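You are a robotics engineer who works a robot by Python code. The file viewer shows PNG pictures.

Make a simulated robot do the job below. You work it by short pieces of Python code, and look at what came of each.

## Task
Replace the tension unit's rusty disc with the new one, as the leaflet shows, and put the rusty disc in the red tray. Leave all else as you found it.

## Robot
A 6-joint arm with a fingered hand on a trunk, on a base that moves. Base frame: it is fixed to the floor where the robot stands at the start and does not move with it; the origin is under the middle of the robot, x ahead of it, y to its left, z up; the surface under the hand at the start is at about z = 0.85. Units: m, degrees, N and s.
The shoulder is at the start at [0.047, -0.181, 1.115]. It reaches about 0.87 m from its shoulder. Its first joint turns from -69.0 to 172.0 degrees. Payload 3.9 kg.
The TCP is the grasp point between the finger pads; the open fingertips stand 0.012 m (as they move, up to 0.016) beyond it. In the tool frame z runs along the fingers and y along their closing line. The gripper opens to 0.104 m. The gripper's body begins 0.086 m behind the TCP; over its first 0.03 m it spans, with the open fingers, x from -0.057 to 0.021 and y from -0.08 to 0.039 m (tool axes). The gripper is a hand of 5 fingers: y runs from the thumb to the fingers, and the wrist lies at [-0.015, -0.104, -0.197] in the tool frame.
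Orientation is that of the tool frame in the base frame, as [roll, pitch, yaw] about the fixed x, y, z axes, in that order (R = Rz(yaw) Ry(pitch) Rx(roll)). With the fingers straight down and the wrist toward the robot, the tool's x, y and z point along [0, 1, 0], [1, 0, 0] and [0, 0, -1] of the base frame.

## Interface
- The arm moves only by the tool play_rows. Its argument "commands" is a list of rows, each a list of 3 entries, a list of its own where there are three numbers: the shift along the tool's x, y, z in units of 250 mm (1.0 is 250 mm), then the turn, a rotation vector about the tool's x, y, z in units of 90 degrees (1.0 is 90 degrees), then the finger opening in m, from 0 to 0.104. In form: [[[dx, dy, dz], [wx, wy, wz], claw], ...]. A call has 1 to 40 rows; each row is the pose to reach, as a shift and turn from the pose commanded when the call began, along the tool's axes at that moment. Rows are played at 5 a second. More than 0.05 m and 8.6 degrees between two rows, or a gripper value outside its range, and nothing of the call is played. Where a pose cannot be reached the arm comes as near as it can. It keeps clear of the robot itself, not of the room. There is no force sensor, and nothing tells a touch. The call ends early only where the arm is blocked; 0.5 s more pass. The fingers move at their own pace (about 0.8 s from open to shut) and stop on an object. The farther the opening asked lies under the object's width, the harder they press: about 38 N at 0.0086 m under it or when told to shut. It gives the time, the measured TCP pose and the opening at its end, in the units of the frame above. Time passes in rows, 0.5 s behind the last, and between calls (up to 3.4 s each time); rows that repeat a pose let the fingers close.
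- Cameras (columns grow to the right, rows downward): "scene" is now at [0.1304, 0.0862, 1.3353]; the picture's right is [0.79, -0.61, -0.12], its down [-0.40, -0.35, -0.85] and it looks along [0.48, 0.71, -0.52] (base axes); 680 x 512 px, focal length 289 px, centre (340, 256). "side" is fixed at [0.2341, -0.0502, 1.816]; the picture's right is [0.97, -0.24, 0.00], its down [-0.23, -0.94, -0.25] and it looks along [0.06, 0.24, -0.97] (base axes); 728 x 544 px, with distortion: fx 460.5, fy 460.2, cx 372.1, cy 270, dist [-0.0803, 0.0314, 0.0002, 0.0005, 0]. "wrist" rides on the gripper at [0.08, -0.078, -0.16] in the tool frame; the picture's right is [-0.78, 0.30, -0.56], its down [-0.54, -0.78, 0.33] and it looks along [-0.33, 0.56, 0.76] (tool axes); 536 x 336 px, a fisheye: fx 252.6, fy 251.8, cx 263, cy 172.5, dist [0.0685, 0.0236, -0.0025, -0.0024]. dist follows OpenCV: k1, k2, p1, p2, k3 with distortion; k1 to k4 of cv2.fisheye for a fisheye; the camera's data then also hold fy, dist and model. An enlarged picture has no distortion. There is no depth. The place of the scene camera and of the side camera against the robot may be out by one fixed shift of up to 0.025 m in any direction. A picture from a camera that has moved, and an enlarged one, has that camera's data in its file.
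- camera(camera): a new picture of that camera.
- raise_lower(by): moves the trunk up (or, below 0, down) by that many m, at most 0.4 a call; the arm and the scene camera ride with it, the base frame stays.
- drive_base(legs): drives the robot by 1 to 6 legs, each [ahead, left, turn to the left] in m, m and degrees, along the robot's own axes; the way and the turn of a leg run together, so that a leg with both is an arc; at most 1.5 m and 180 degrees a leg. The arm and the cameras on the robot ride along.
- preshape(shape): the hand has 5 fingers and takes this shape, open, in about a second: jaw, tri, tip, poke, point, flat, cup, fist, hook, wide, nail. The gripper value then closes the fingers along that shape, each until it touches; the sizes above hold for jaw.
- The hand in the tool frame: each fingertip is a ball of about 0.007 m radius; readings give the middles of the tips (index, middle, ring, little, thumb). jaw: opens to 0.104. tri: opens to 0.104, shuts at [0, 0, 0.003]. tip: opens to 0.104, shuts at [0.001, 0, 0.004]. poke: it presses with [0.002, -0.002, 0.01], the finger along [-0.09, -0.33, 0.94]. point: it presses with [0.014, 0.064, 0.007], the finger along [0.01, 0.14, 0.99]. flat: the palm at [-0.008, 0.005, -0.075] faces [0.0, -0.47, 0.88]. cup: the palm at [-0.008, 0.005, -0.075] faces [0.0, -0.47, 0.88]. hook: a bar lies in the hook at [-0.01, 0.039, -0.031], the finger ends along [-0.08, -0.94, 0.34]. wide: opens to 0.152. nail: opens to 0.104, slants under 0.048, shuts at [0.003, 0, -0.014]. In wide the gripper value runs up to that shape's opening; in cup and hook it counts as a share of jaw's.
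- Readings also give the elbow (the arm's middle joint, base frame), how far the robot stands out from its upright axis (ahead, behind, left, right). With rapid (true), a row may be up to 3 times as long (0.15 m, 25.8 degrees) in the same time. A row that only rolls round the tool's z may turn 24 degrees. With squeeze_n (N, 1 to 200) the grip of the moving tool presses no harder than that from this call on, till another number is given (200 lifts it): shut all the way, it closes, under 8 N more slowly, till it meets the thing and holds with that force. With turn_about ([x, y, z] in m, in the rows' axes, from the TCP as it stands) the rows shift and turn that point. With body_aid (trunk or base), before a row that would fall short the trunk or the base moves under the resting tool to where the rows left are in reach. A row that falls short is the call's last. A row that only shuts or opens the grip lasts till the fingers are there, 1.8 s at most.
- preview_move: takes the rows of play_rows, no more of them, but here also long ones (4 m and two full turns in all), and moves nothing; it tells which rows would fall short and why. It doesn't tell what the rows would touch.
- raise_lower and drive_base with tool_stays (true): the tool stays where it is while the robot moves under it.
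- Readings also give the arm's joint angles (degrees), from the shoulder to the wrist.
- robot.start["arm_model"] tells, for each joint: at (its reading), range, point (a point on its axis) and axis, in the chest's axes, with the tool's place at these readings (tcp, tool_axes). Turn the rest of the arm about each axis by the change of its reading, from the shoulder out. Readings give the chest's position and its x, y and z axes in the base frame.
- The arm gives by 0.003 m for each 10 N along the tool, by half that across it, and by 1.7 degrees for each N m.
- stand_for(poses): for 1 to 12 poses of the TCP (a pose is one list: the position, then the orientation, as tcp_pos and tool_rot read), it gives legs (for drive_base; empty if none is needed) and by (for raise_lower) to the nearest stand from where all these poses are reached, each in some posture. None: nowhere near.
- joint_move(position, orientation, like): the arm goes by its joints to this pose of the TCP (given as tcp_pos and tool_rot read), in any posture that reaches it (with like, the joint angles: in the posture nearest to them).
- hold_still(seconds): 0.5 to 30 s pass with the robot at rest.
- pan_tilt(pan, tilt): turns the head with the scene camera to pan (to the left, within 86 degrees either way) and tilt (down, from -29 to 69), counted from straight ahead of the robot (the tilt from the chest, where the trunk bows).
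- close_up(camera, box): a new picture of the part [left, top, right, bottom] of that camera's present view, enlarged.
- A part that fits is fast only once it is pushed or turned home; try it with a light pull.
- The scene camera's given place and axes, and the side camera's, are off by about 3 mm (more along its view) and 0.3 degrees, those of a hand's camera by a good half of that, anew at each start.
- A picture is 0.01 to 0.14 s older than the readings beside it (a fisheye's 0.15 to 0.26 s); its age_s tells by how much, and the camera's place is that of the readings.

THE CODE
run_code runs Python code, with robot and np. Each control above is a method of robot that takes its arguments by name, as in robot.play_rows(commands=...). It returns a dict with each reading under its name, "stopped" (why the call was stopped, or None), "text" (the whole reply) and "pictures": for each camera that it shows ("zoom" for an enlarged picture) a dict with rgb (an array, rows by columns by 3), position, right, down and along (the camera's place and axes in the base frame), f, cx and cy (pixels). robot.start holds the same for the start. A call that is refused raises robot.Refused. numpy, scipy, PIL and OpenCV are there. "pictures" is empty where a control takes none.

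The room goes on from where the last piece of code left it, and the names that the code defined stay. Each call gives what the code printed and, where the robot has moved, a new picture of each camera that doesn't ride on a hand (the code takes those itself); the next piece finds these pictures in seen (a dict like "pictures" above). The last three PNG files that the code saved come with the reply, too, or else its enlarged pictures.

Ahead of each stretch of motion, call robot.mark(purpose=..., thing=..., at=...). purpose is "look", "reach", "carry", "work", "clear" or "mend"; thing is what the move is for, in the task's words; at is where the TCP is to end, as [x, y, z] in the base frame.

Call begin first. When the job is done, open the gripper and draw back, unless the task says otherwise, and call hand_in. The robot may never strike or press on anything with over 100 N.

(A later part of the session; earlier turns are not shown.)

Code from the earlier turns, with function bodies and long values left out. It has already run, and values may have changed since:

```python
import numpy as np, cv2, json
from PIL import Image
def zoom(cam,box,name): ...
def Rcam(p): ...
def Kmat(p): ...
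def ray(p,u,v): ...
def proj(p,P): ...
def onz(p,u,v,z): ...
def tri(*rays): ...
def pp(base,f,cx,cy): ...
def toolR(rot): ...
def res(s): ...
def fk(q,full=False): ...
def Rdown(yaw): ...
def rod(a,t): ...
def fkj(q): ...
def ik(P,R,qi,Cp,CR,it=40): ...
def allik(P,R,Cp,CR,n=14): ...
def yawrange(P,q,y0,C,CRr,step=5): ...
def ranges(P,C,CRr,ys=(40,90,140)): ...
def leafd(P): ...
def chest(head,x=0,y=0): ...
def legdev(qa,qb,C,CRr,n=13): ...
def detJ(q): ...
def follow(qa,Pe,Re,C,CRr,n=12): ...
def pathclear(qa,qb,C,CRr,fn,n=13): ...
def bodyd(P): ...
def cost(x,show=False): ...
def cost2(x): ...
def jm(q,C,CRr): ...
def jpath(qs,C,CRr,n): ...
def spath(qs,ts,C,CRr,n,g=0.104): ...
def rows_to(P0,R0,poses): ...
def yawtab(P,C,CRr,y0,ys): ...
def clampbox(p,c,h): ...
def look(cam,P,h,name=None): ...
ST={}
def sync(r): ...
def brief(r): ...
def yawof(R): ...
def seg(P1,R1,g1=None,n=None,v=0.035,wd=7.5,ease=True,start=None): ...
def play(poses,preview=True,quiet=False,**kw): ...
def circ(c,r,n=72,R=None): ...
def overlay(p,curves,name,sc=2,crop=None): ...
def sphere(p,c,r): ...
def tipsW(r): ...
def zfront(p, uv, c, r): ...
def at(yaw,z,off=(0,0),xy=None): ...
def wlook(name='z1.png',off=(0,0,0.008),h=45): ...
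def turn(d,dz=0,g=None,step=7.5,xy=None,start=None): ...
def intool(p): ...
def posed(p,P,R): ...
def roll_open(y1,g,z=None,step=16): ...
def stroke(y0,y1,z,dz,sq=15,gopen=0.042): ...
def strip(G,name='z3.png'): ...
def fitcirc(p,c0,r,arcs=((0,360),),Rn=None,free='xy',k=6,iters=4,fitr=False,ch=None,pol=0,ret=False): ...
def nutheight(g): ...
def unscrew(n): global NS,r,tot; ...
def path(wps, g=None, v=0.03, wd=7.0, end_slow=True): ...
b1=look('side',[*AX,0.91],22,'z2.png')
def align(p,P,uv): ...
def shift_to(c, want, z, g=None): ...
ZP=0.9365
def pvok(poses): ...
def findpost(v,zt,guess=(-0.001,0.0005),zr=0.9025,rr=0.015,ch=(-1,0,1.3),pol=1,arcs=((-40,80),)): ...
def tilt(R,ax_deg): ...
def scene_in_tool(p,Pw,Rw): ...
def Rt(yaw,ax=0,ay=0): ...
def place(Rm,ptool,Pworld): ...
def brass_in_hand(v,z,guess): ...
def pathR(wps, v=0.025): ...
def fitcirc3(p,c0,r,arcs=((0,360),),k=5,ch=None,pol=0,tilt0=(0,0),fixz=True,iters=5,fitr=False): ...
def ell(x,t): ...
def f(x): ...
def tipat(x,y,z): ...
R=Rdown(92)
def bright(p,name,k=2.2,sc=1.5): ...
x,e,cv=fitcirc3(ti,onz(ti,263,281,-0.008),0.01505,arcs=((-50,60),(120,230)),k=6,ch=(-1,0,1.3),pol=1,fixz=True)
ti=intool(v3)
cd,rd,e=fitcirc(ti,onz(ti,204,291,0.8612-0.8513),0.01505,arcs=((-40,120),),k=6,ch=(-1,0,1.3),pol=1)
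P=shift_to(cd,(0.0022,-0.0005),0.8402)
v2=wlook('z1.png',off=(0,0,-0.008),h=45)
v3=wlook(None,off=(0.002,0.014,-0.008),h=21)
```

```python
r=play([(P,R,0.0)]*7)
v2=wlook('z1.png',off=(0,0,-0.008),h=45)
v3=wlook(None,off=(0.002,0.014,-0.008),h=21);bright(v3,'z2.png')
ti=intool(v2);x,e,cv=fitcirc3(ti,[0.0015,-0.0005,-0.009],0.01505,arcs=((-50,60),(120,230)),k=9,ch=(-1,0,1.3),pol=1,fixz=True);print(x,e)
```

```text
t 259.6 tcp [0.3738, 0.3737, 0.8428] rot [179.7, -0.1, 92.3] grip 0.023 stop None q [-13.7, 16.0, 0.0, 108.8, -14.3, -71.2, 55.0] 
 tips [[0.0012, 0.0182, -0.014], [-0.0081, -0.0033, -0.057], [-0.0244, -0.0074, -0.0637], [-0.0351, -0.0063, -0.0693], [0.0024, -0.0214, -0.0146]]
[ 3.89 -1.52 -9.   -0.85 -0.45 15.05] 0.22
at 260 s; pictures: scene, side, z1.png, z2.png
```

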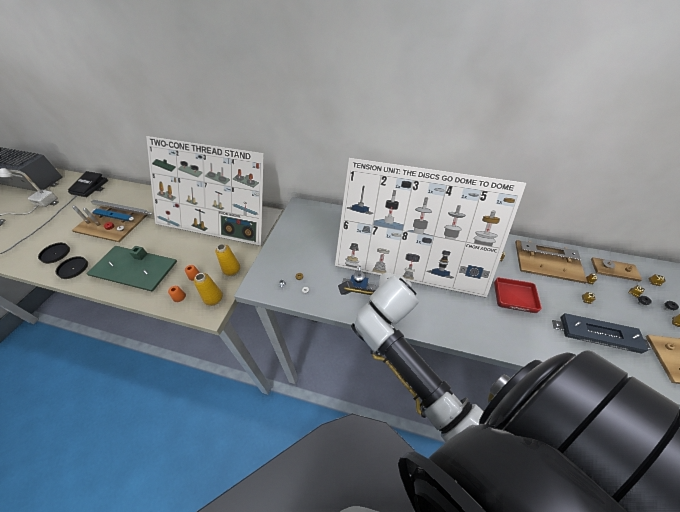

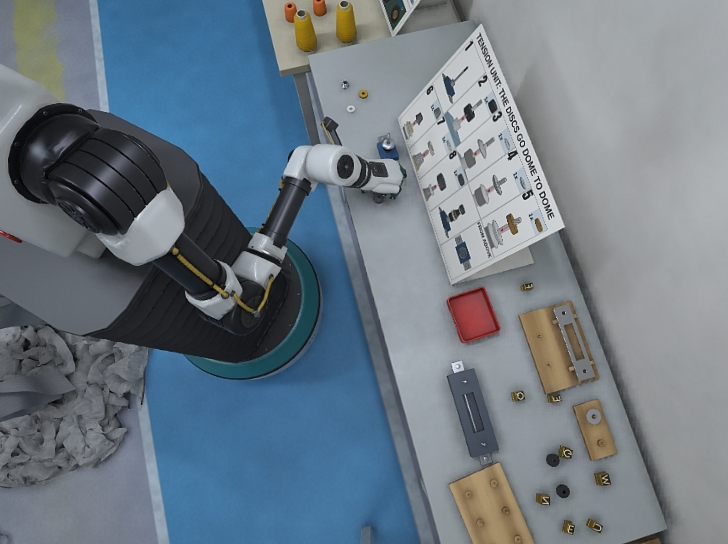

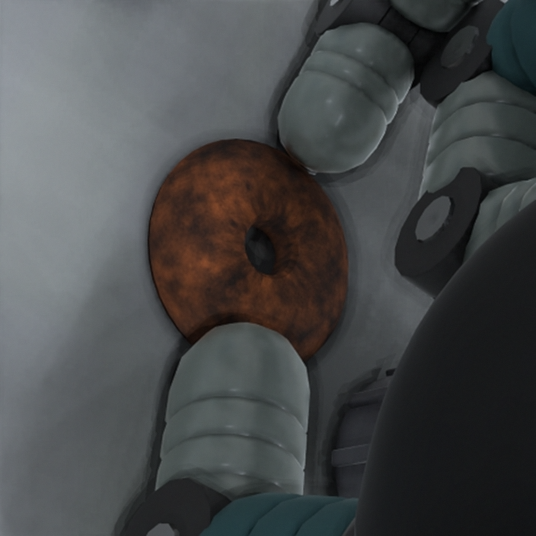

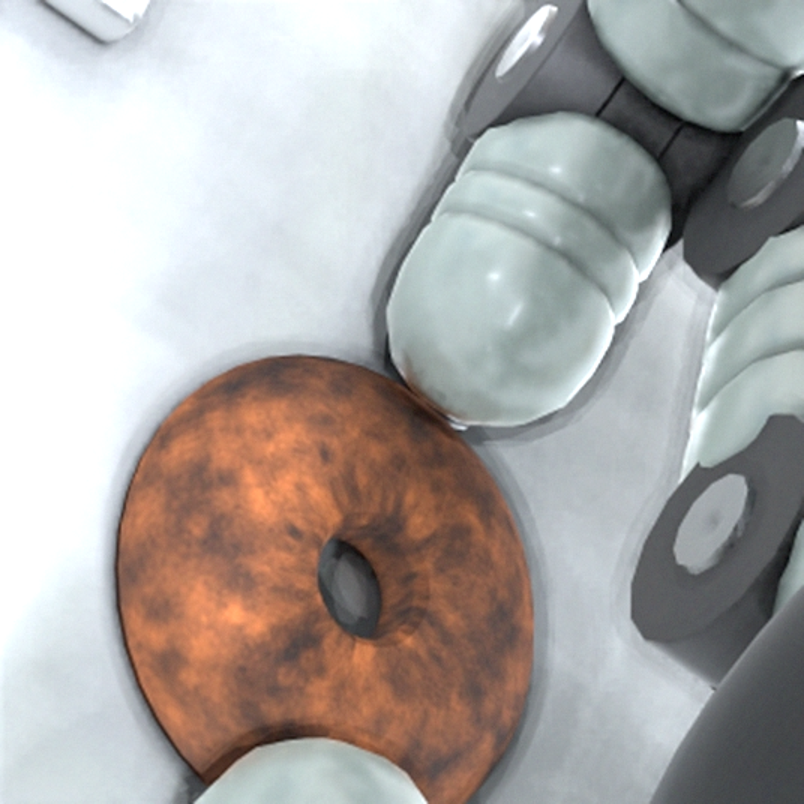

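```python
P=P+[0,0,0.0015]
r=play([(P,R,0.0)]*8)
v2=wlook('z1.png',off=(0,0,-0.008),h=45)
v3=wlook(None,off=(0.002,0.014,-0.008),h=21);bright(v3,'z2.png')
ti=intool(v2);x,e,cv=fitcirc3(ti,[0.0035,-0.0012,-0.008],0.01505,arcs=((-50,60),(120,230)),k=9,ch=(-1,0,1.3),pol=1,fixz=True);print(x,e)
```

```text
t 261.3 tcp [0.3737, 0.3737, 0.843] rot [179.7, -0.1, 92.2] grip 0.023 stop None q [-13.8, 15.9, 0.0, 108.9, -14.5, -71.3, 55.0] 
 tips [[0.0012, 0.0182, -0.014], [-0.0081, -0.0018, -0.0588], [-0.0248, -0.0042, -0.0657], [-0.0373, -0.0046, -0.0705], [0.0024, -0.0214, -0.0146]]
[ 3.47 -0.94 -8.   -0.77 -1.25 15.05] 0.23
at 261 s; pictures: scene, side, z1.png, z2.png
```

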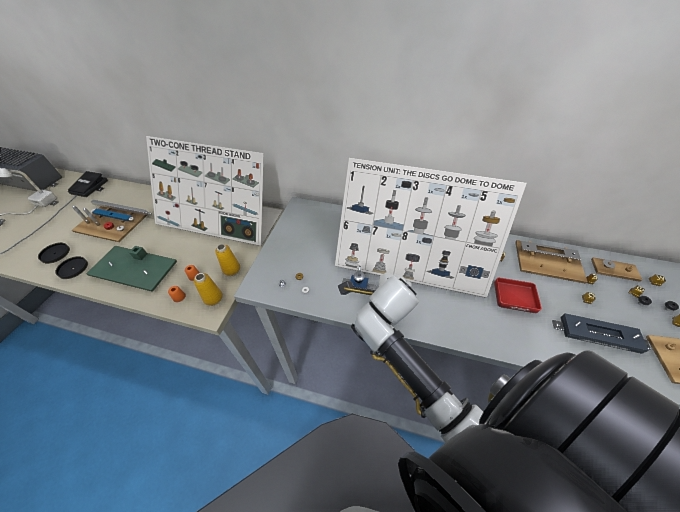

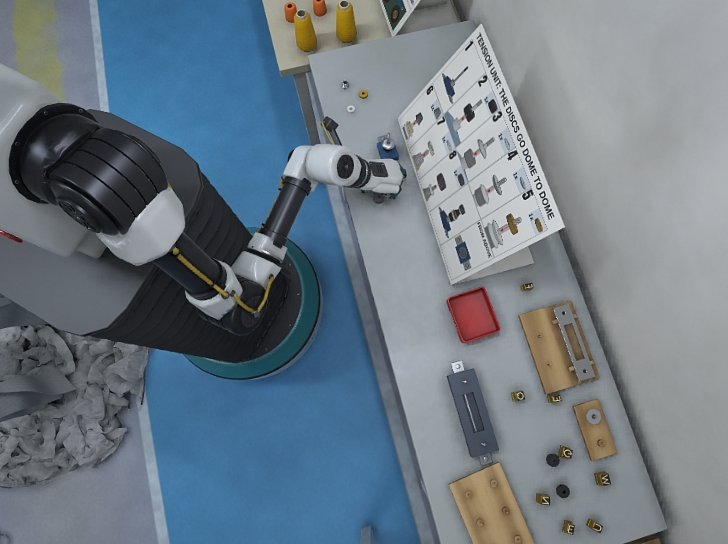

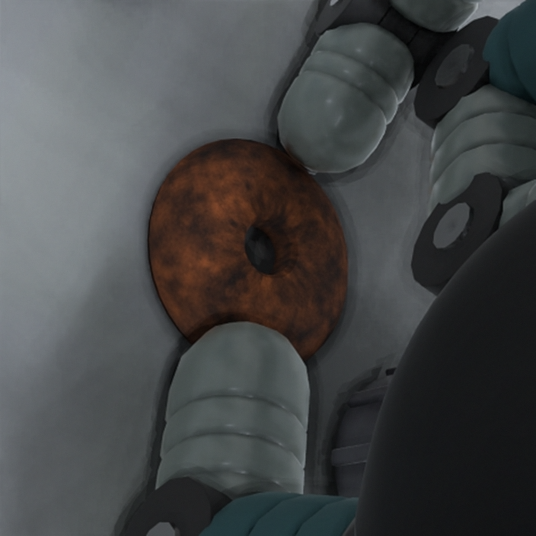

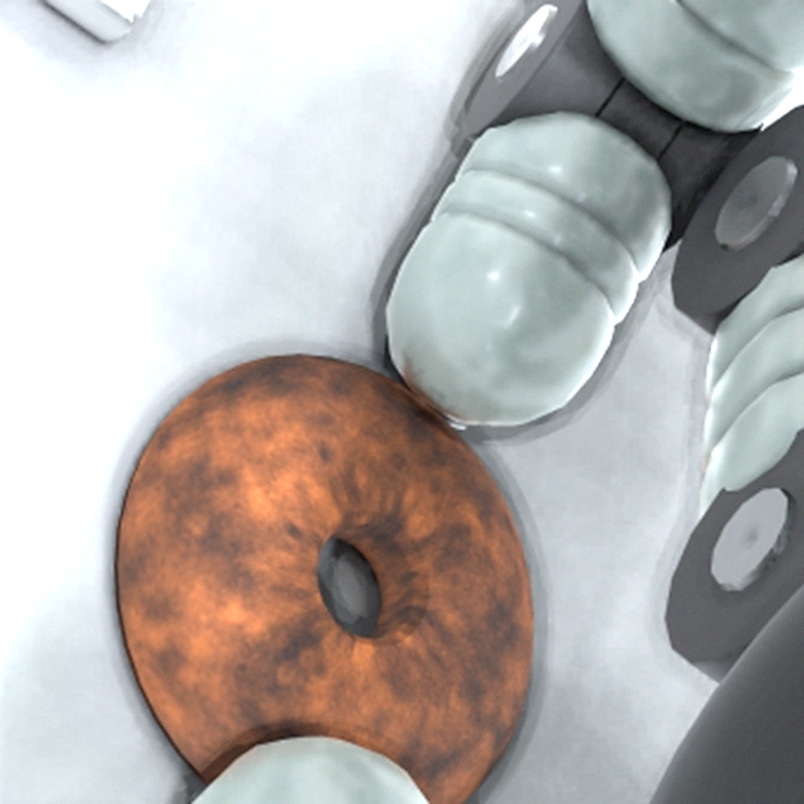

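```python
P=ST['P'].copy()
r=play([(P+[0,0,d],R,0.0) for d in (0.0007,0.0014,0.0021,0.003,0.004,0.006,0.009)])
v3=wlook('z1.png',off=(0,0,-0.008),h=45)
```

```text
t 263.1 tcp [0.3739, 0.3748, 0.8497] rot [180.0, 0.0, 92.1] grip 0.0219 stop None q [-13.7, 16.4, 0.0, 110.2, -13.9, -72.8, 54.7] 
 tips [[0.0023, 0.0179, -0.013], [-0.0081, -0.0018, -0.0588], [-0.0248, -0.0042, -0.0657], [-0.0373, -0.0046, -0.0705], [0.003, -0.0212, -0.0142]]
at 263 s; pictures: scene, side, z1.png
```

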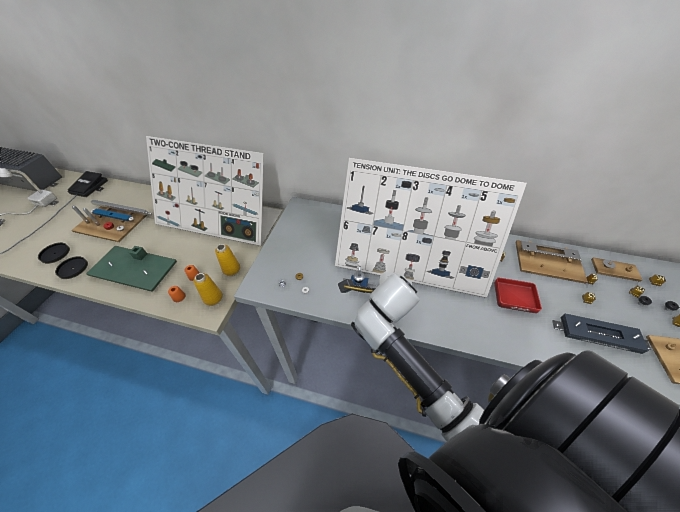

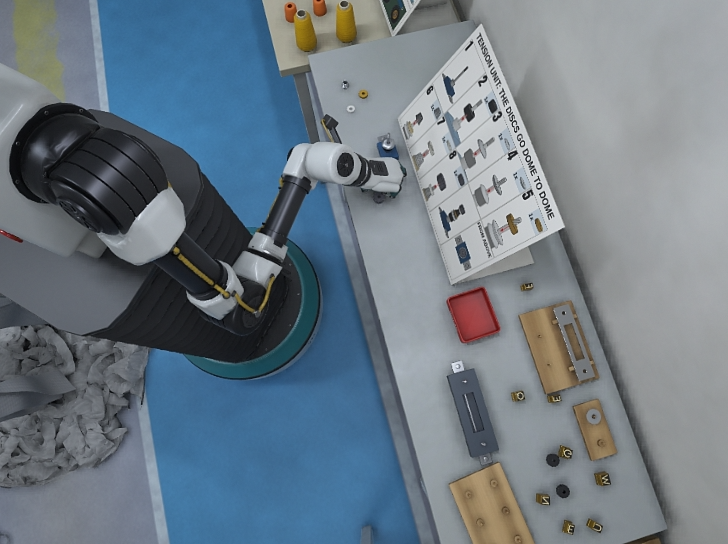

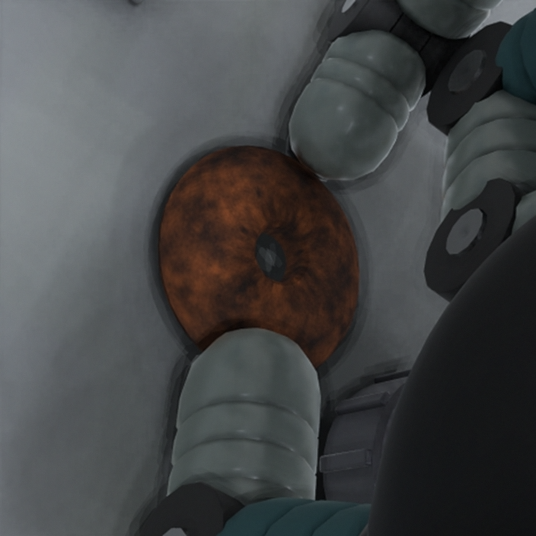

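```python
robot.mark(purpose='carry',thing='rusty disc (to the red tray)',at=[0.487,0.042,0.866])
P=ST['P'].copy()
r=play([(P+[0,0,d],R,0.0) for d in (0.004,0.010,0.016,0.019)])
assert r['grip_width']>0.019
def drive_to(x,y,h=None,**kw):
    x0,y0,h0=ST['r']['robot x, y, heading'];c,s_=np.cos(np.radians(h0)),np.sin(np.radians(h0));dx,dy=x-x0,y-y0
    legs=[[float(c*dx+s_*dy),float(-s_*dx+c*dy),0.0]]
    if h is not None: legs.append([0,0,float(h-h0)])
    g=ST['g'];r=robot.drive_base(legs=legs,**kw);sync(r);ST['g']=g;brief(r);print(r['robot x, y, heading']);return r
r=drive_to(-0.139,0.026)
v3=wlook('z1.png',off=(0,0,-0.008),h=45)
vt=look('wrist',[0.487,0.042,0.86],85,'z2.png')
```

```text
t 264.3 tcp [0.3736, 0.3738, 0.8691] rot [180.0, 0.0, 92.1] grip 0.0 stop None q [-13.6, 17.5, 0.0, 113.6, -12.7, -76.4, 54.3] 
 tips [[0.0043, 0.0034, -0.0129], [-0.0089, -0.0037, -0.0459], [-0.0244, -0.0068, -0.0562], [-0.0371, -0.0086, -0.0617], [0.0018, -0.009, -0.0144]]
Traceback (most recent call last):
  File "code100", line 5, in <module>
    assert r['grip_width']>0.019
           ^^^^^^^^^^^^^^^^^^^^^
AssertionError
at 264 s; pictures: scene, side
```

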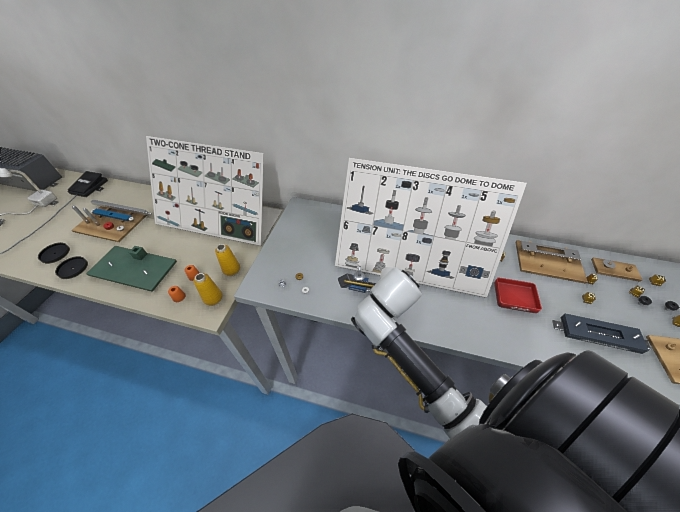

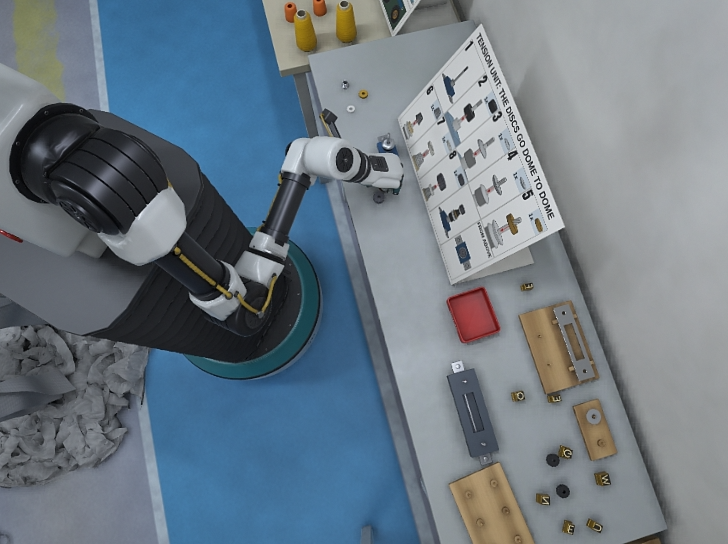

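```python
v3=wlook('z1.png',off=(0,0,0.015),h=70)
b2=look('side',[0.37,0.38,0.86],45,'z3.png')
```

```text
at 264 s; pictures: z1.png, z3.png
```

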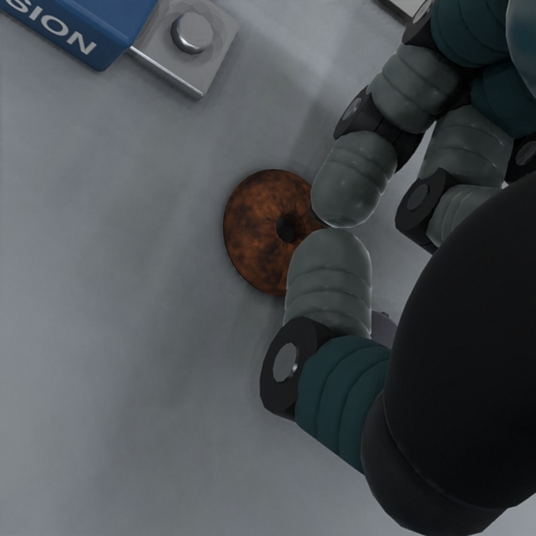

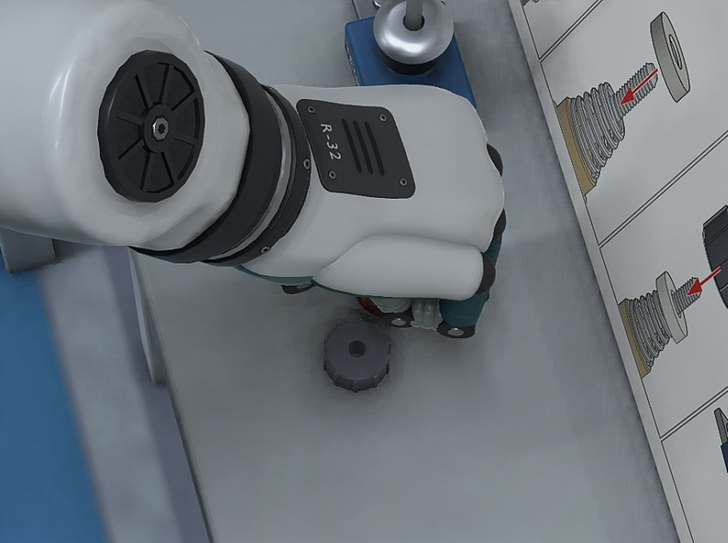

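```python
ti=intool(v3);zt=0.8695
cd,rd,e=fitcirc(ti,onz(ti,278,233,zt-0.8513),0.01505,arcs=((-40,120),),k=6,ch=(-1,0,1.3),pol=1);print(cd,e)
Wd=ST['P']+R@cd;print('disc (commanded frame)',Wd)
tv=posed(v3,ST['P'],R)
tabc=onz(tv,201,97,0.8535);print('tab corner',tabc,'bolt',onz(tv,194,32,0.856))
sa_=align(b1,[0.4065,0.4512,ZP],(372.5,165));dx=(sa_['cx']-b1['cx'])/b1['f'];dy=(sa_['cy']-b1['cy'])/b1['f'];print(dx,dy)
def sidefix(p):
    q=dict(p);q['cx']=p['cx']+dx*p['f'];q['cy']=p['cy']+dy*p['f'];return q
print('nut',onz(sidefix(b2),357,348,0.8625))
print('spacer hole',onz(sidefix(b2),415,25,0.898))
```

```text
[-0.0004  0.0067  0.0182] 0.2649832095366576
disc (commanded frame) [0.3791 0.3728 0.8515]
tab corner [0.396  0.4053 0.8535] bolt [0.408  0.4147 0.856 ]
0.0006420983432032733 -0.006020095926357416
nut [0.3583 0.3435 0.8625]
spacer hole [0.4068 0.4492 0.898 ]
at 264 s; pictures: none, as the robot has not moved
```

```python
P=shift_to(cd,(0.0022,-0.0008),0.8410);print(P)
robot.mark(purpose='mend',thing='rusty disc (hop it onto the nut)',at=[0.357,0.344,0.856])
r=play([(P+[0,0,0.024],R,0.040),(P+[0,0,0.013],R,0.040),(P+[0,0,0.005],R,0.040),(P,R,0.040),(P,R,0.0)]+[(P,R,0.0)]*12,squeeze_n=16)
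v2=wlook('z1.png',off=(0,0,-0.008),h=45)
ti=intool(v2);x,e,cv=fitcirc3(ti,[0.0022,-0.0008,-0.008],0.01505,arcs=((-50,60),(120,230)),k=12,ch=(-1,0,1.3),pol=1,fixz=True);print(x,e)
v5=wlook('z2.png',off=(-0.025,-0.015,-0.015),h=40)
```

```text
[0.38   0.3707 0.841 ]
t 268.2 tcp [0.3812, 0.3708, 0.8428] rot [179.8, -0.2, 92.3] grip 0.0239 stop None q [-13.4, 17.4, 0.0, 108.1, -13.0, -70.9, 55.5] 
 tips [[0.0022, 0.0188, -0.0138], [-0.0077, -0.0022, -0.0593], [-0.0247, -0.0053, -0.0655], [-0.0368, -0.0061, -0.0714], [0.0017, -0.0215, -0.0157]]
[ 1.96 -0.93 -8.   -0.92 -1.28 15.05] 0.24
at 268 s; pictures: scene, side, z1.png, z2.png
```

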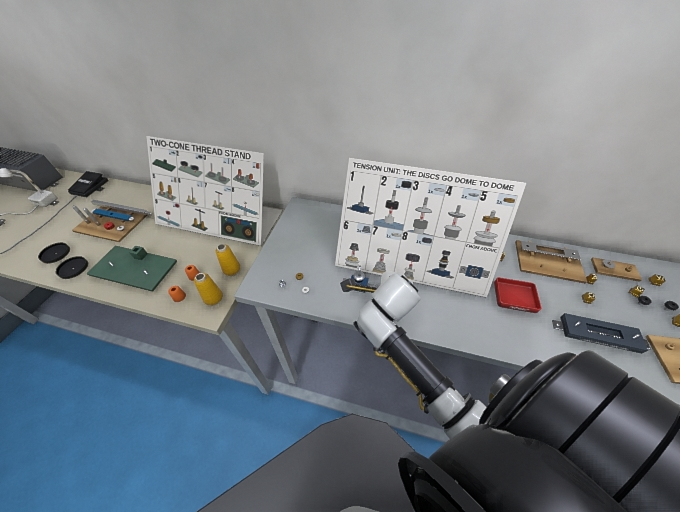

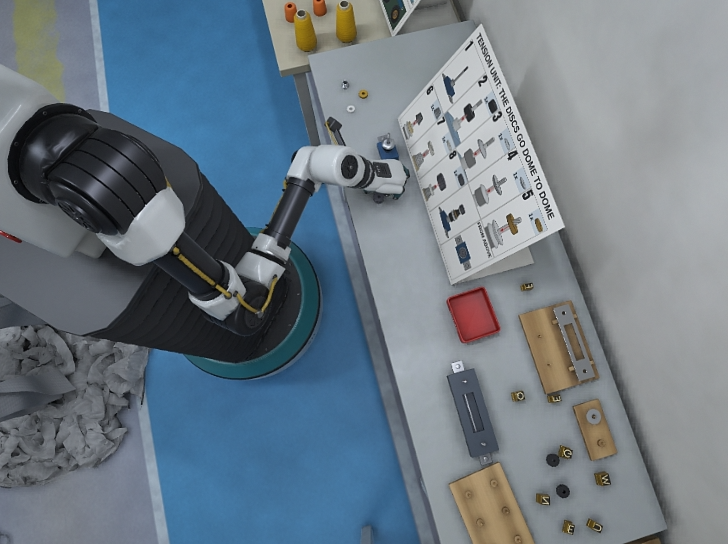

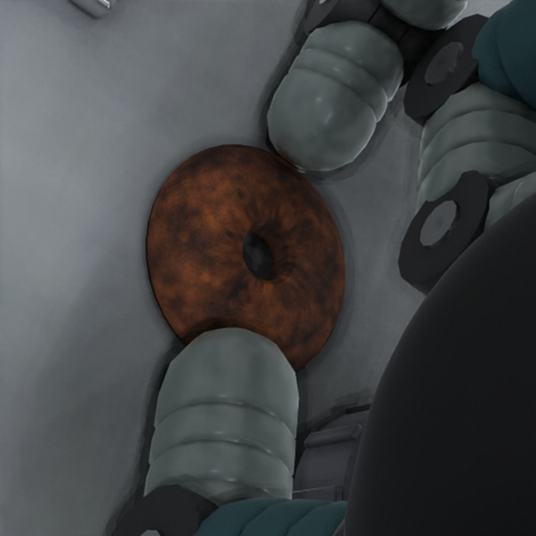

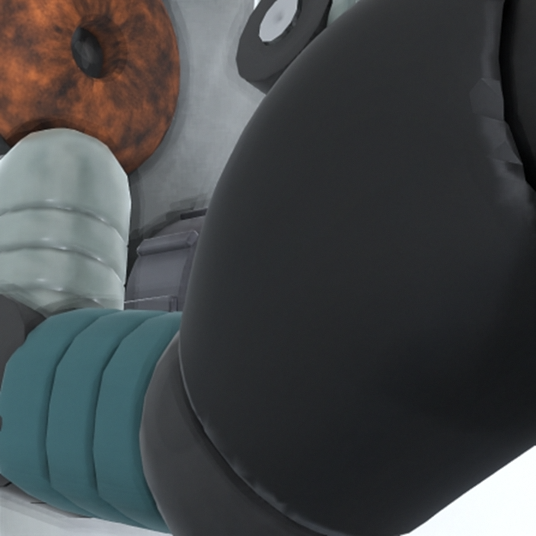

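```python
t5=intool(v5);b2=look('side',[0.37,0.36,0.86],25,'z3.png')
cn=R.T@(np.array([0.357,0.344,0.8505])-np.array([0.3805,0.3707,0.8428]));print(cn)
overlay(t5,[circ(cn,0.012),circ(cn-[0,0,0.012],0.012)],'z2.png',sc=3,crop=(60,140,300,380))
```

```text
[-0.0259 -0.0244 -0.0077]
at 268 s; pictures: z3.png, z2.png
```

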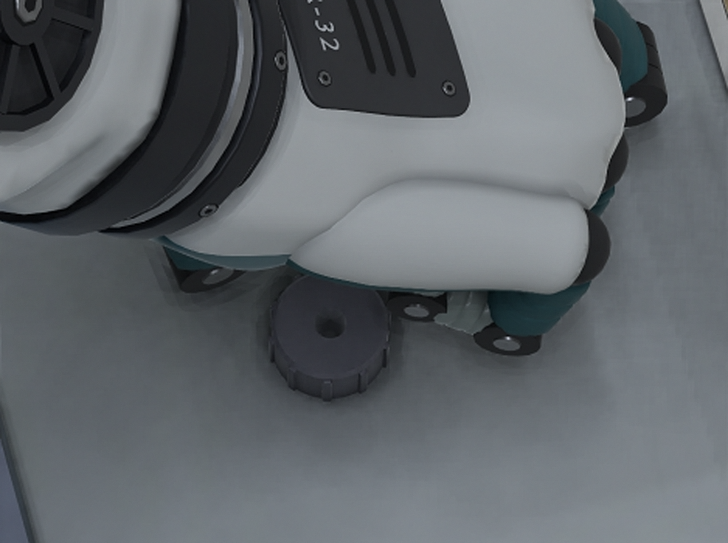

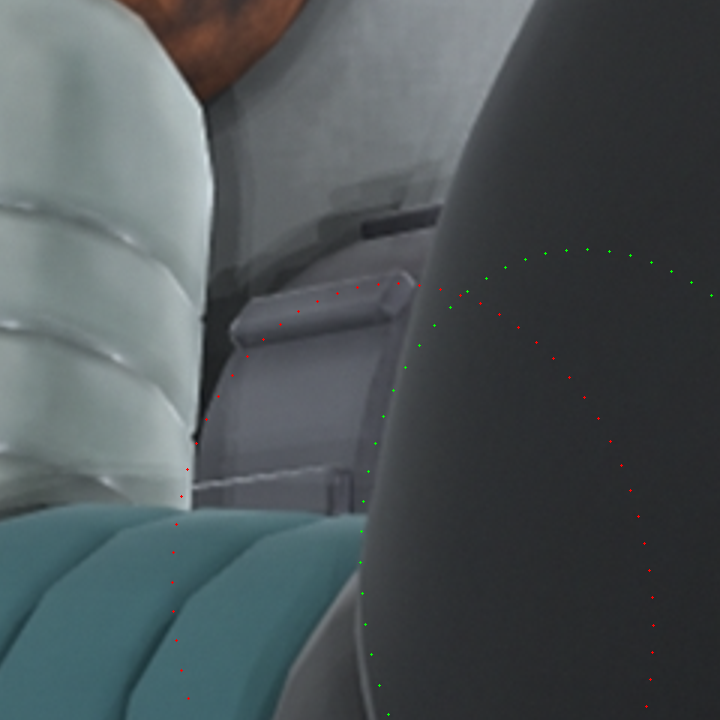

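```python
P=ST['P'].copy();L=R@np.array([-0.0275,-0.0213,0]);L[2]=0
def hp(f,z): q=P+f*L;q[2]=z;return (q,R,0.0)
r=play([hp(0,0.8435),hp(0,0.851),hp(0.1,0.8605),hp(0.6,0.8615),hp(1,0.8605),hp(1,0.8570),hp(1,0.8560)])
v3=wlook('z1.png',off=(0,0,-0.003),h=45);b2=look('side',[0.36,0.35,0.86],25,'z3.png')
```

```text
t 269.8 tcp [0.3601, 0.3429, 0.8556] rot [179.9, 0.0, 92.2] grip 0.0237 stop None q [-20.6, 21.3, 0.0, 115.4, -11.5, -72.5, 59.1] 
 tips [[0.002, 0.0198, -0.0145], [-0.0077, -0.0022, -0.0593], [-0.025, -0.0038, -0.065], [-0.0368, -0.0061, -0.0714], [0.0017, -0.0215, -0.0157]]
at 270 s; pictures: scene, side, z1.png, z3.png
```

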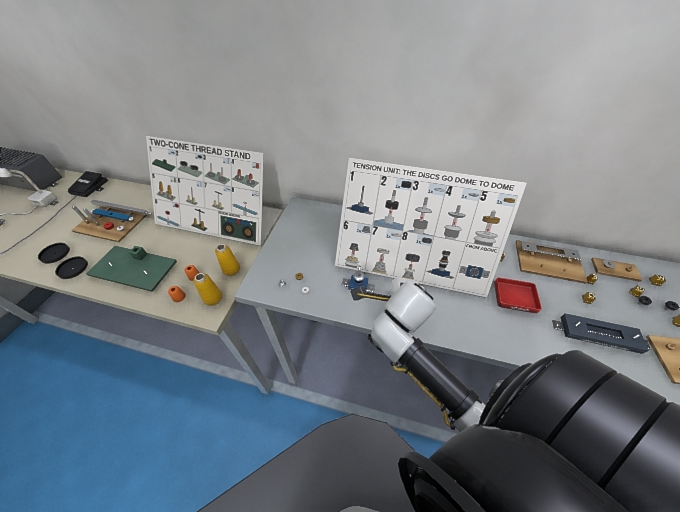

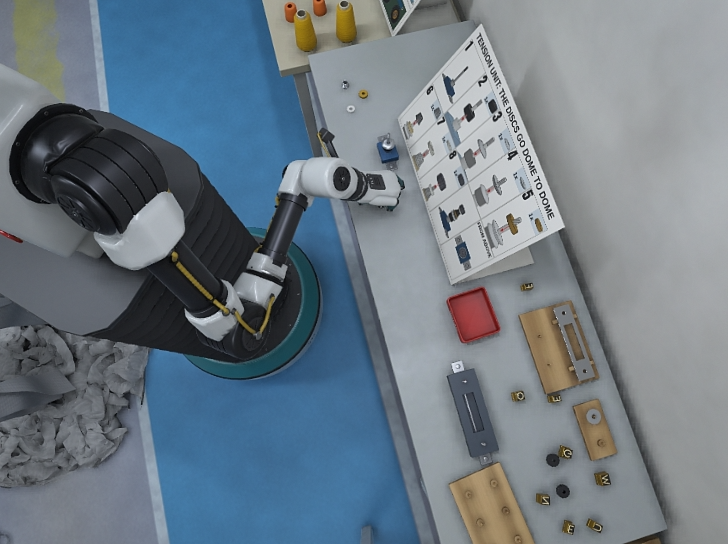

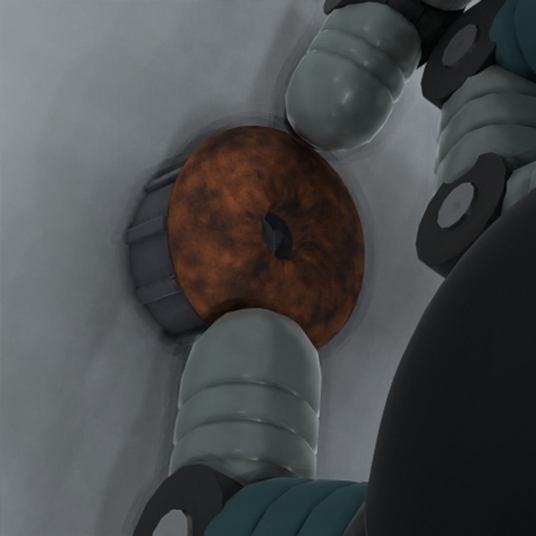

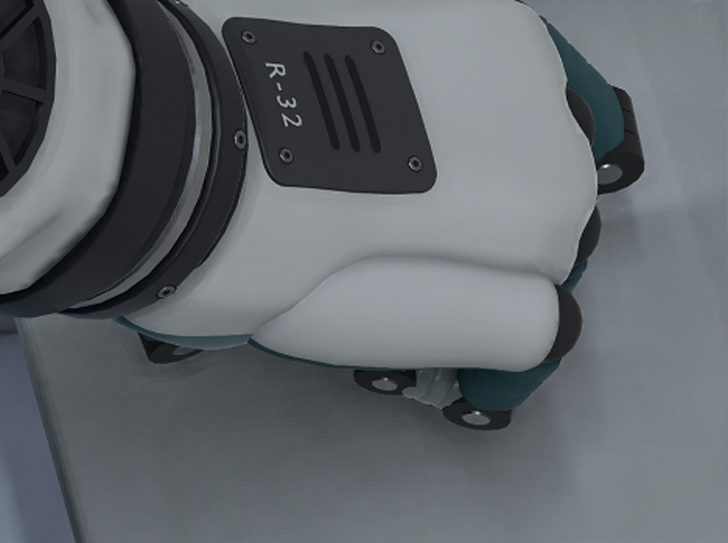

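```python
ti=intool(v3)
x,e,cv=fitcirc3(ti,onz(ti,266,240,-0.0075),0.01505,arcs=((-50,60),(120,230)),k=6,ch=(-1,0,1.3),pol=1,fixz=True);print(x,e)
cn,_,e=fitcirc(ti,[x[0]/1000,x[1]/1000,0.8556-0.8505],0.012,arcs=((-5,110),),k=10,ch=(1,1,1),pol=1);print(cn,e)
overlay(ti,[cv,circ(cn,0.012),circ(cn-[0,0,0.012],0.012)],'z1.png',sc=3,crop=(100,90,400,380))
```

```text
[ 1.45 -0.32 -7.5  -0.18 -1.86 15.05] 0.24
[ 0.0032 -0.001   0.0051] 1.6966379426827771
at 270 s; pictures: z1.png
```

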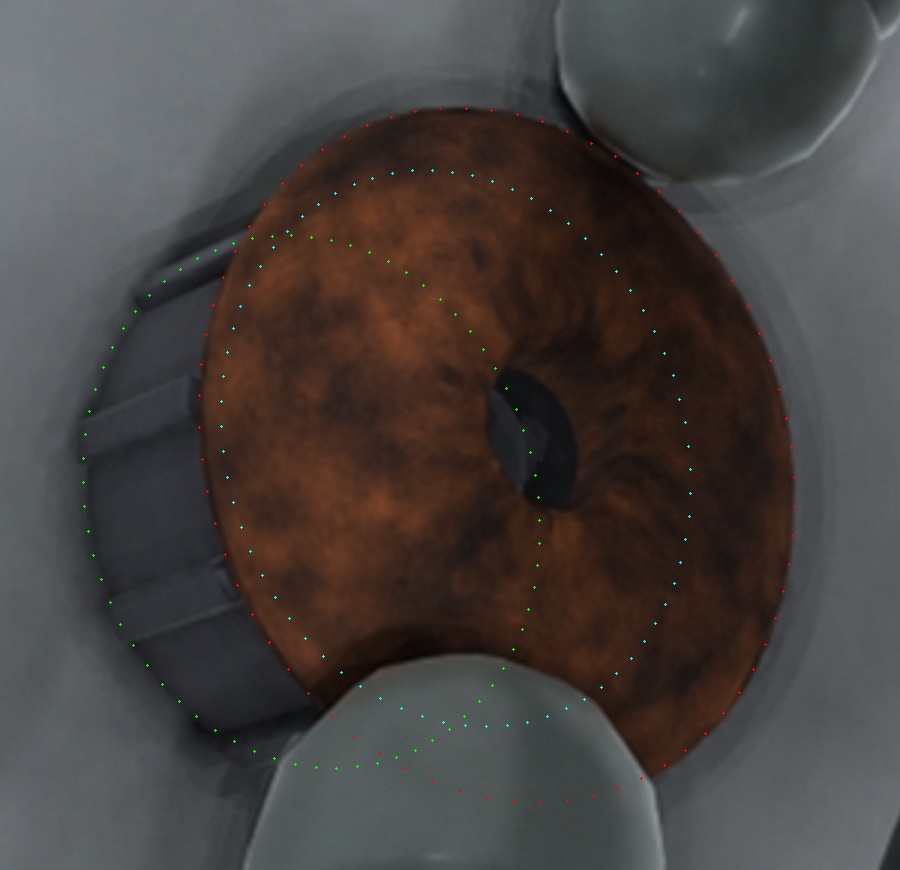

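```python
P=ST['P'].copy()
r=play([(P,R,0.0),(P-[0,0,0.001],R,0.0),(P-[0,0,0.002],R,0.0)]+[(P-[0,0,0.002],R,0.0)]*3,squeeze_n=6)
v3=wlook('z1.png',off=(0,0,-0.003),h=45)
v5=wlook(None,off=(0.002,0.014,-0.008),h=21);bright(v5,'z2.png')
ti=intool(v3)
x,e,cv=fitcirc3(ti,[0.0015,-0.0003,-0.009],0.01505,arcs=((-50,60),(120,230)),k=9,ch=(-1,0,1.3),pol=1,fixz=True);print(x,e)
```

```text
t 271.1 tcp [0.3605, 0.3432, 0.8535] rot [179.8, 0.0, 92.2] grip 0.0226 stop None q [-20.6, 21.2, 0.0, 115.0, -11.6, -72.1, 59.1] 
 tips [[0.0027, 0.0171, -0.014], [-0.0077, -0.0035, -0.0537], [-0.0248, -0.0062, -0.0616], [-0.0365, -0.0071, -0.0671], [0.0017, -0.0215, -0.0157]]
[ 3.29 -0.82 -9.    2.46 -0.05 15.05] 0.57
at 271 s; pictures: scene, side, z1.png, z2.png
```

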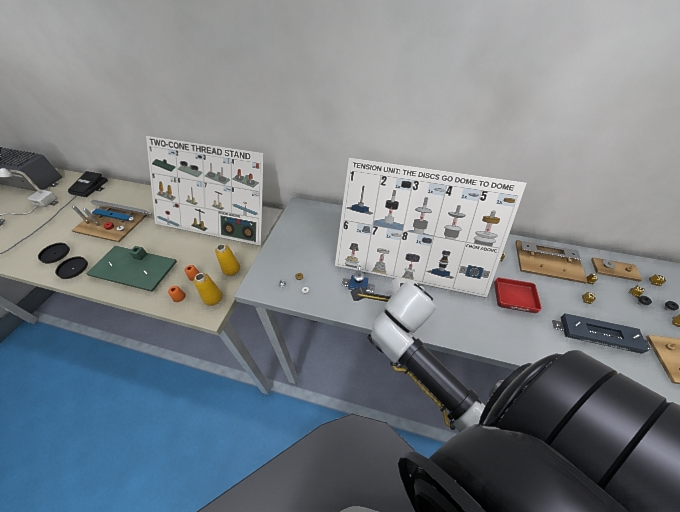

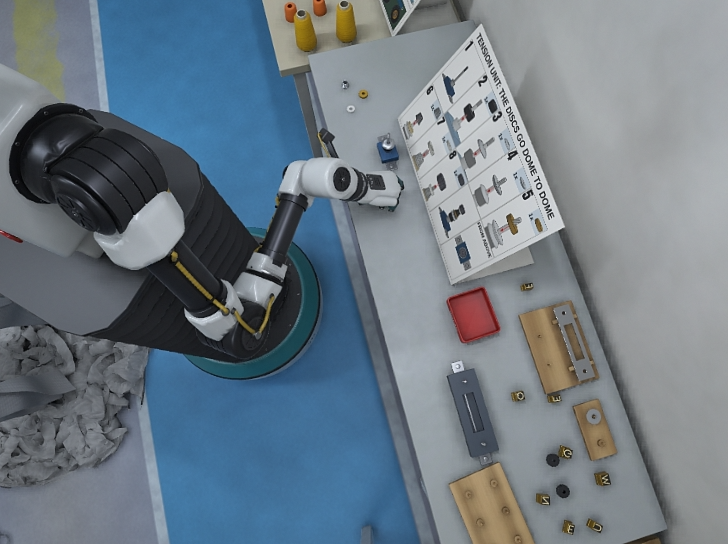

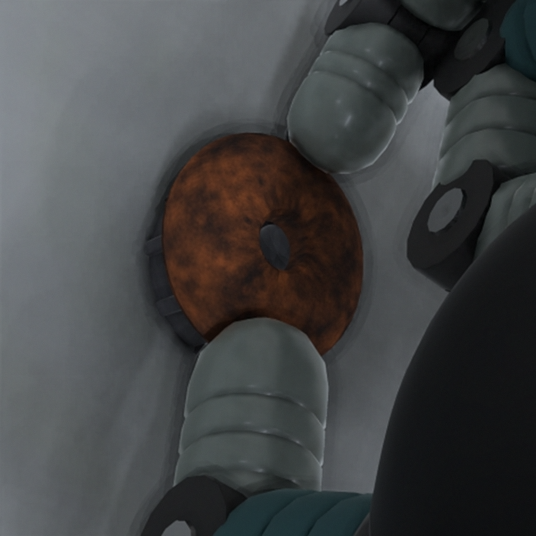

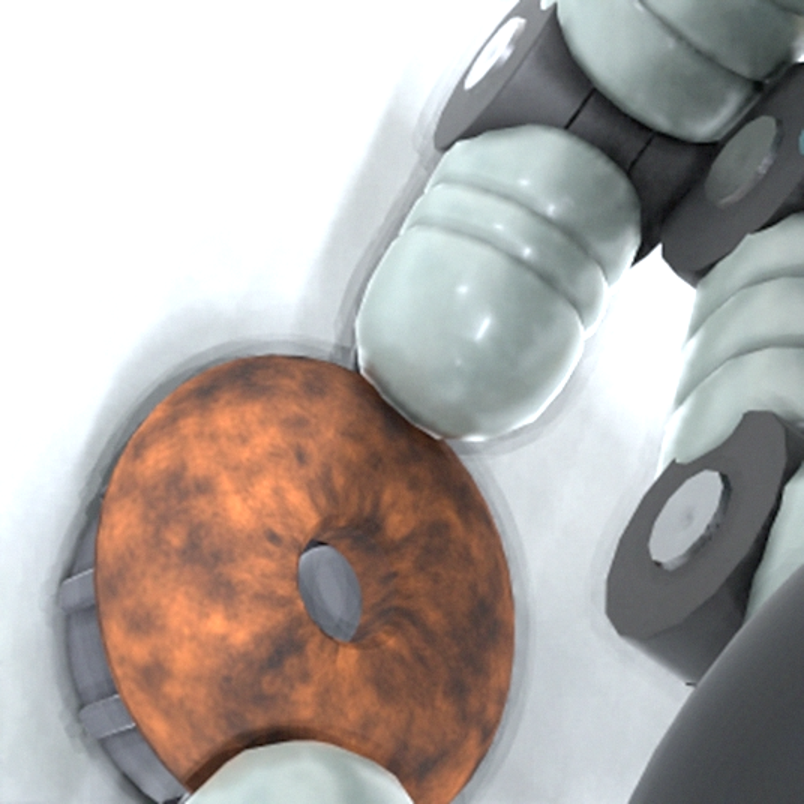

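```python
robot.mark(purpose='carry',thing='rusty disc (to the red tray)',at=[0.487,0.042,0.866])
P=ST['P'].copy()
r=play([(P+[0,0,d],R,0.0) for d in (0.001,0.002,0.003,0.005,0.007)]+[(P+[0,0,0.007],R,0.0)]*3)
v3=wlook('z1.png',off=(0,0,-0.003),h=45)
v5=wlook(None,off=(0.002,0.014,-0.008),h=21);bright(v5,'z2.png')
ti=intool(v3)
x,e,cv=fitcirc3(ti,[0.003,-0.0008,-0.009],0.01505,arcs=((-50,60),(120,230)),k=9,ch=(-1,0,1.3),pol=1,fixz=True);print(x,e)
```

```text
t 273.0 tcp [0.3606, 0.3423, 0.8605] rot [179.9, 0.0, 92.2] grip 0.022 stop None q [-20.7, 21.9, 0.0, 116.2, -11.0, -73.2, 59.3] 
 tips [[0.0027, 0.0171, -0.014], [-0.0078, -0.0029, -0.0565], [-0.0252, -0.0049, -0.0639], [-0.0364, -0.0068, -0.0688], [0.0018, -0.0199, -0.0155]]
[ 3.73 -1.28 -9.   -1.12  0.43 15.05] 0.25
at 273 s; pictures: scene, side, z1.png, z2.png
```

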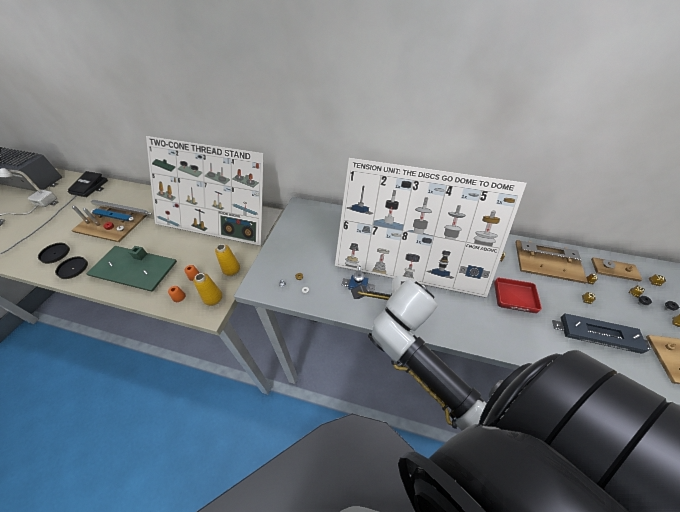

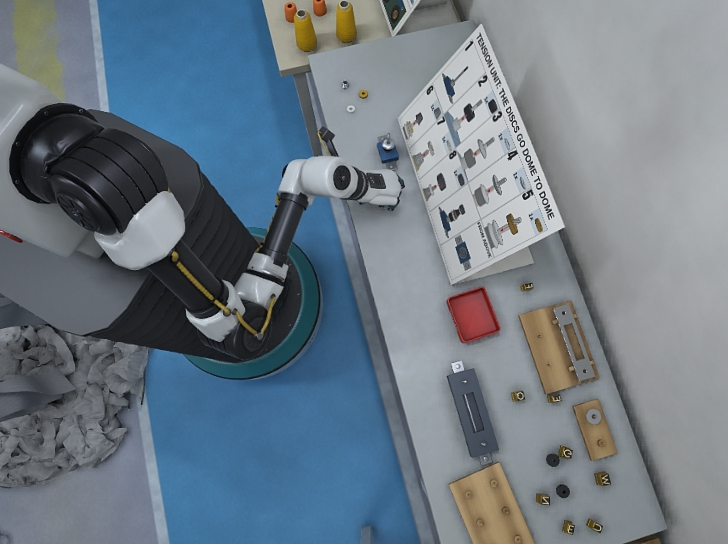

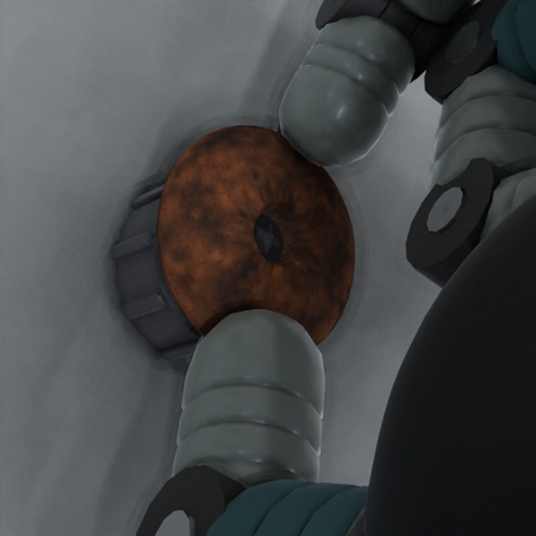

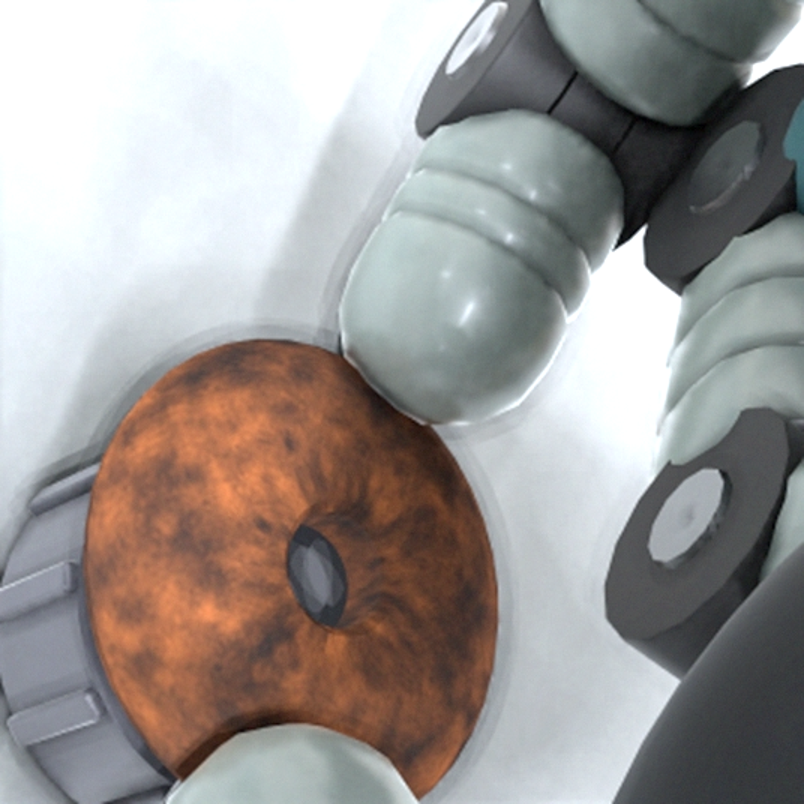

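```python
P=ST['P'].copy()
r=play([(P+[0,0,d],R,0.0) for d in (0.001,0.002,0.003,0.004,0.005,0.006,0.007,0.008)])
v3=wlook('z1.png',off=(0,0,-0.003),h=45)
ti=intool(v3)
x,e,cv=fitcirc3(ti,[0.0037,-0.0013,-0.009],0.01505,arcs=((-50,60),(120,230)),k=9,ch=(-1,0,1.3),pol=1,fixz=True);print(x,e)
cn,_,e=fitcirc(ti,onz(ti,150,290,r['tcp_pos'][2]-0.8505),0.012,arcs=((-5,110),),k=10,ch=(1,1,1),pol=1);print(cn,e)
```

```text
t 274.8 tcp [0.3604, 0.3433, 0.8672] rot [179.8, 0.0, 92.2] grip 0.0216 stop None q [-20.7, 22.6, 0.0, 117.6, -10.4, -74.5, 59.3] 
 tips [[0.0027, 0.0171, -0.014], [-0.0078, -0.0029, -0.0565], [-0.0252, -0.0049, -0.0639], [-0.0364, -0.0068, -0.0688], [0.0018, -0.0199, -0.0155]]
[ 3.85 -1.39 -9.   -1.24  0.63 15.05] 0.24
[ 0.0063 -0.0037  0.0167] 1.6156773435394873
at 275 s; pictures: scene, side, z1.png
```

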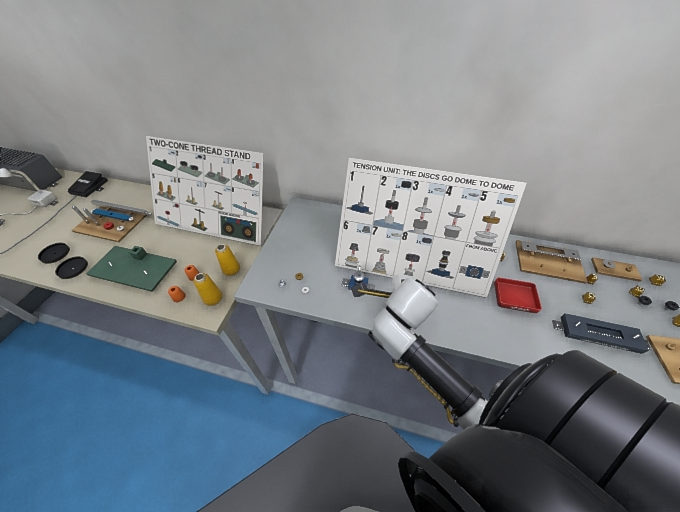

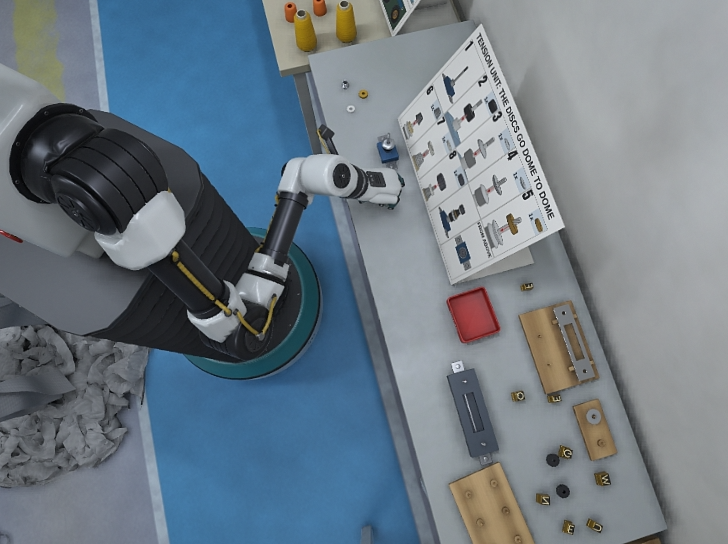

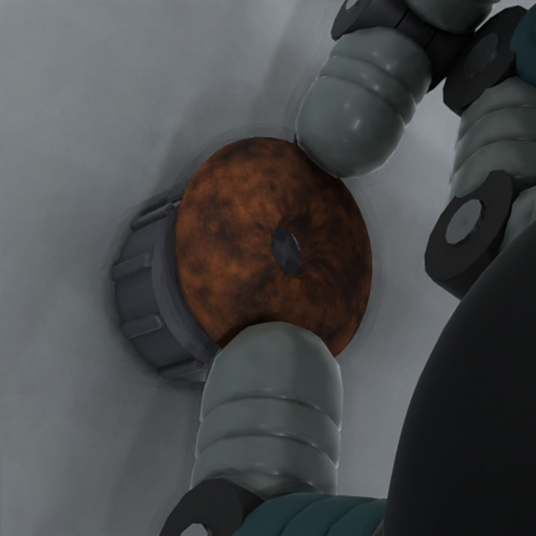

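```python
def drive_to(x,y,h=None,**kw):
    x0,y0,h0=ST['r']['robot x, y, heading'];c,s_=np.cos(np.radians(h0)),np.sin(np.radians(h0));dx,dy=x-x0,y-y0
    legs=[[float(c*dx+s_*dy),float(-s_*dx+c*dy),0.0]]
    if h is not None: legs.append([0,0,float(h-h0)])
    g=ST['g'];r=robot.drive_base(legs=legs,**kw);sync(r);ST['g']=g;brief(r);print(r['robot x, y, heading']);return r
r=drive_to(-0.132,0.056)
v3=wlook('z1.png',off=(0,0,-0.003),h=45)
vt=look('wrist',[0.47,0.042,0.86],110,'z2.png')
ti=intool(v3)
x,e,cv=fitcirc3(ti,[0.0039,-0.0014,-0.009],0.01505,arcs=((-50,60),(120,230)),k=9,ch=(-1,0,1.3),pol=1,fixz=True);print(x,e)
bt=look('side',[0.487,0.042,0.86],45,'z3.png')
```

```text
t 277.5 tcp [0.3674, 0.0346, 0.8671] rot [179.8, -0.1, 92.3] grip 0.0216 stop None q [-20.4, 22.2, 0.0, 117.6, -10.7, -74.9, 58.9] 
 tips [[0.0027, 0.0171, -0.014], [-0.0078, -0.0029, -0.0565], [-0.0252, -0.0049, -0.0639], [-0.0364, -0.0068, -0.0688], [0.0018, -0.0199, -0.0155]]
[-0.1339, 0.0527, 48.4]
[ 3.87 -1.37 -9.   -1.26  0.65 15.05] 0.27
at 278 s; pictures: scene, side, z1.png, z2.png, z3.png
```

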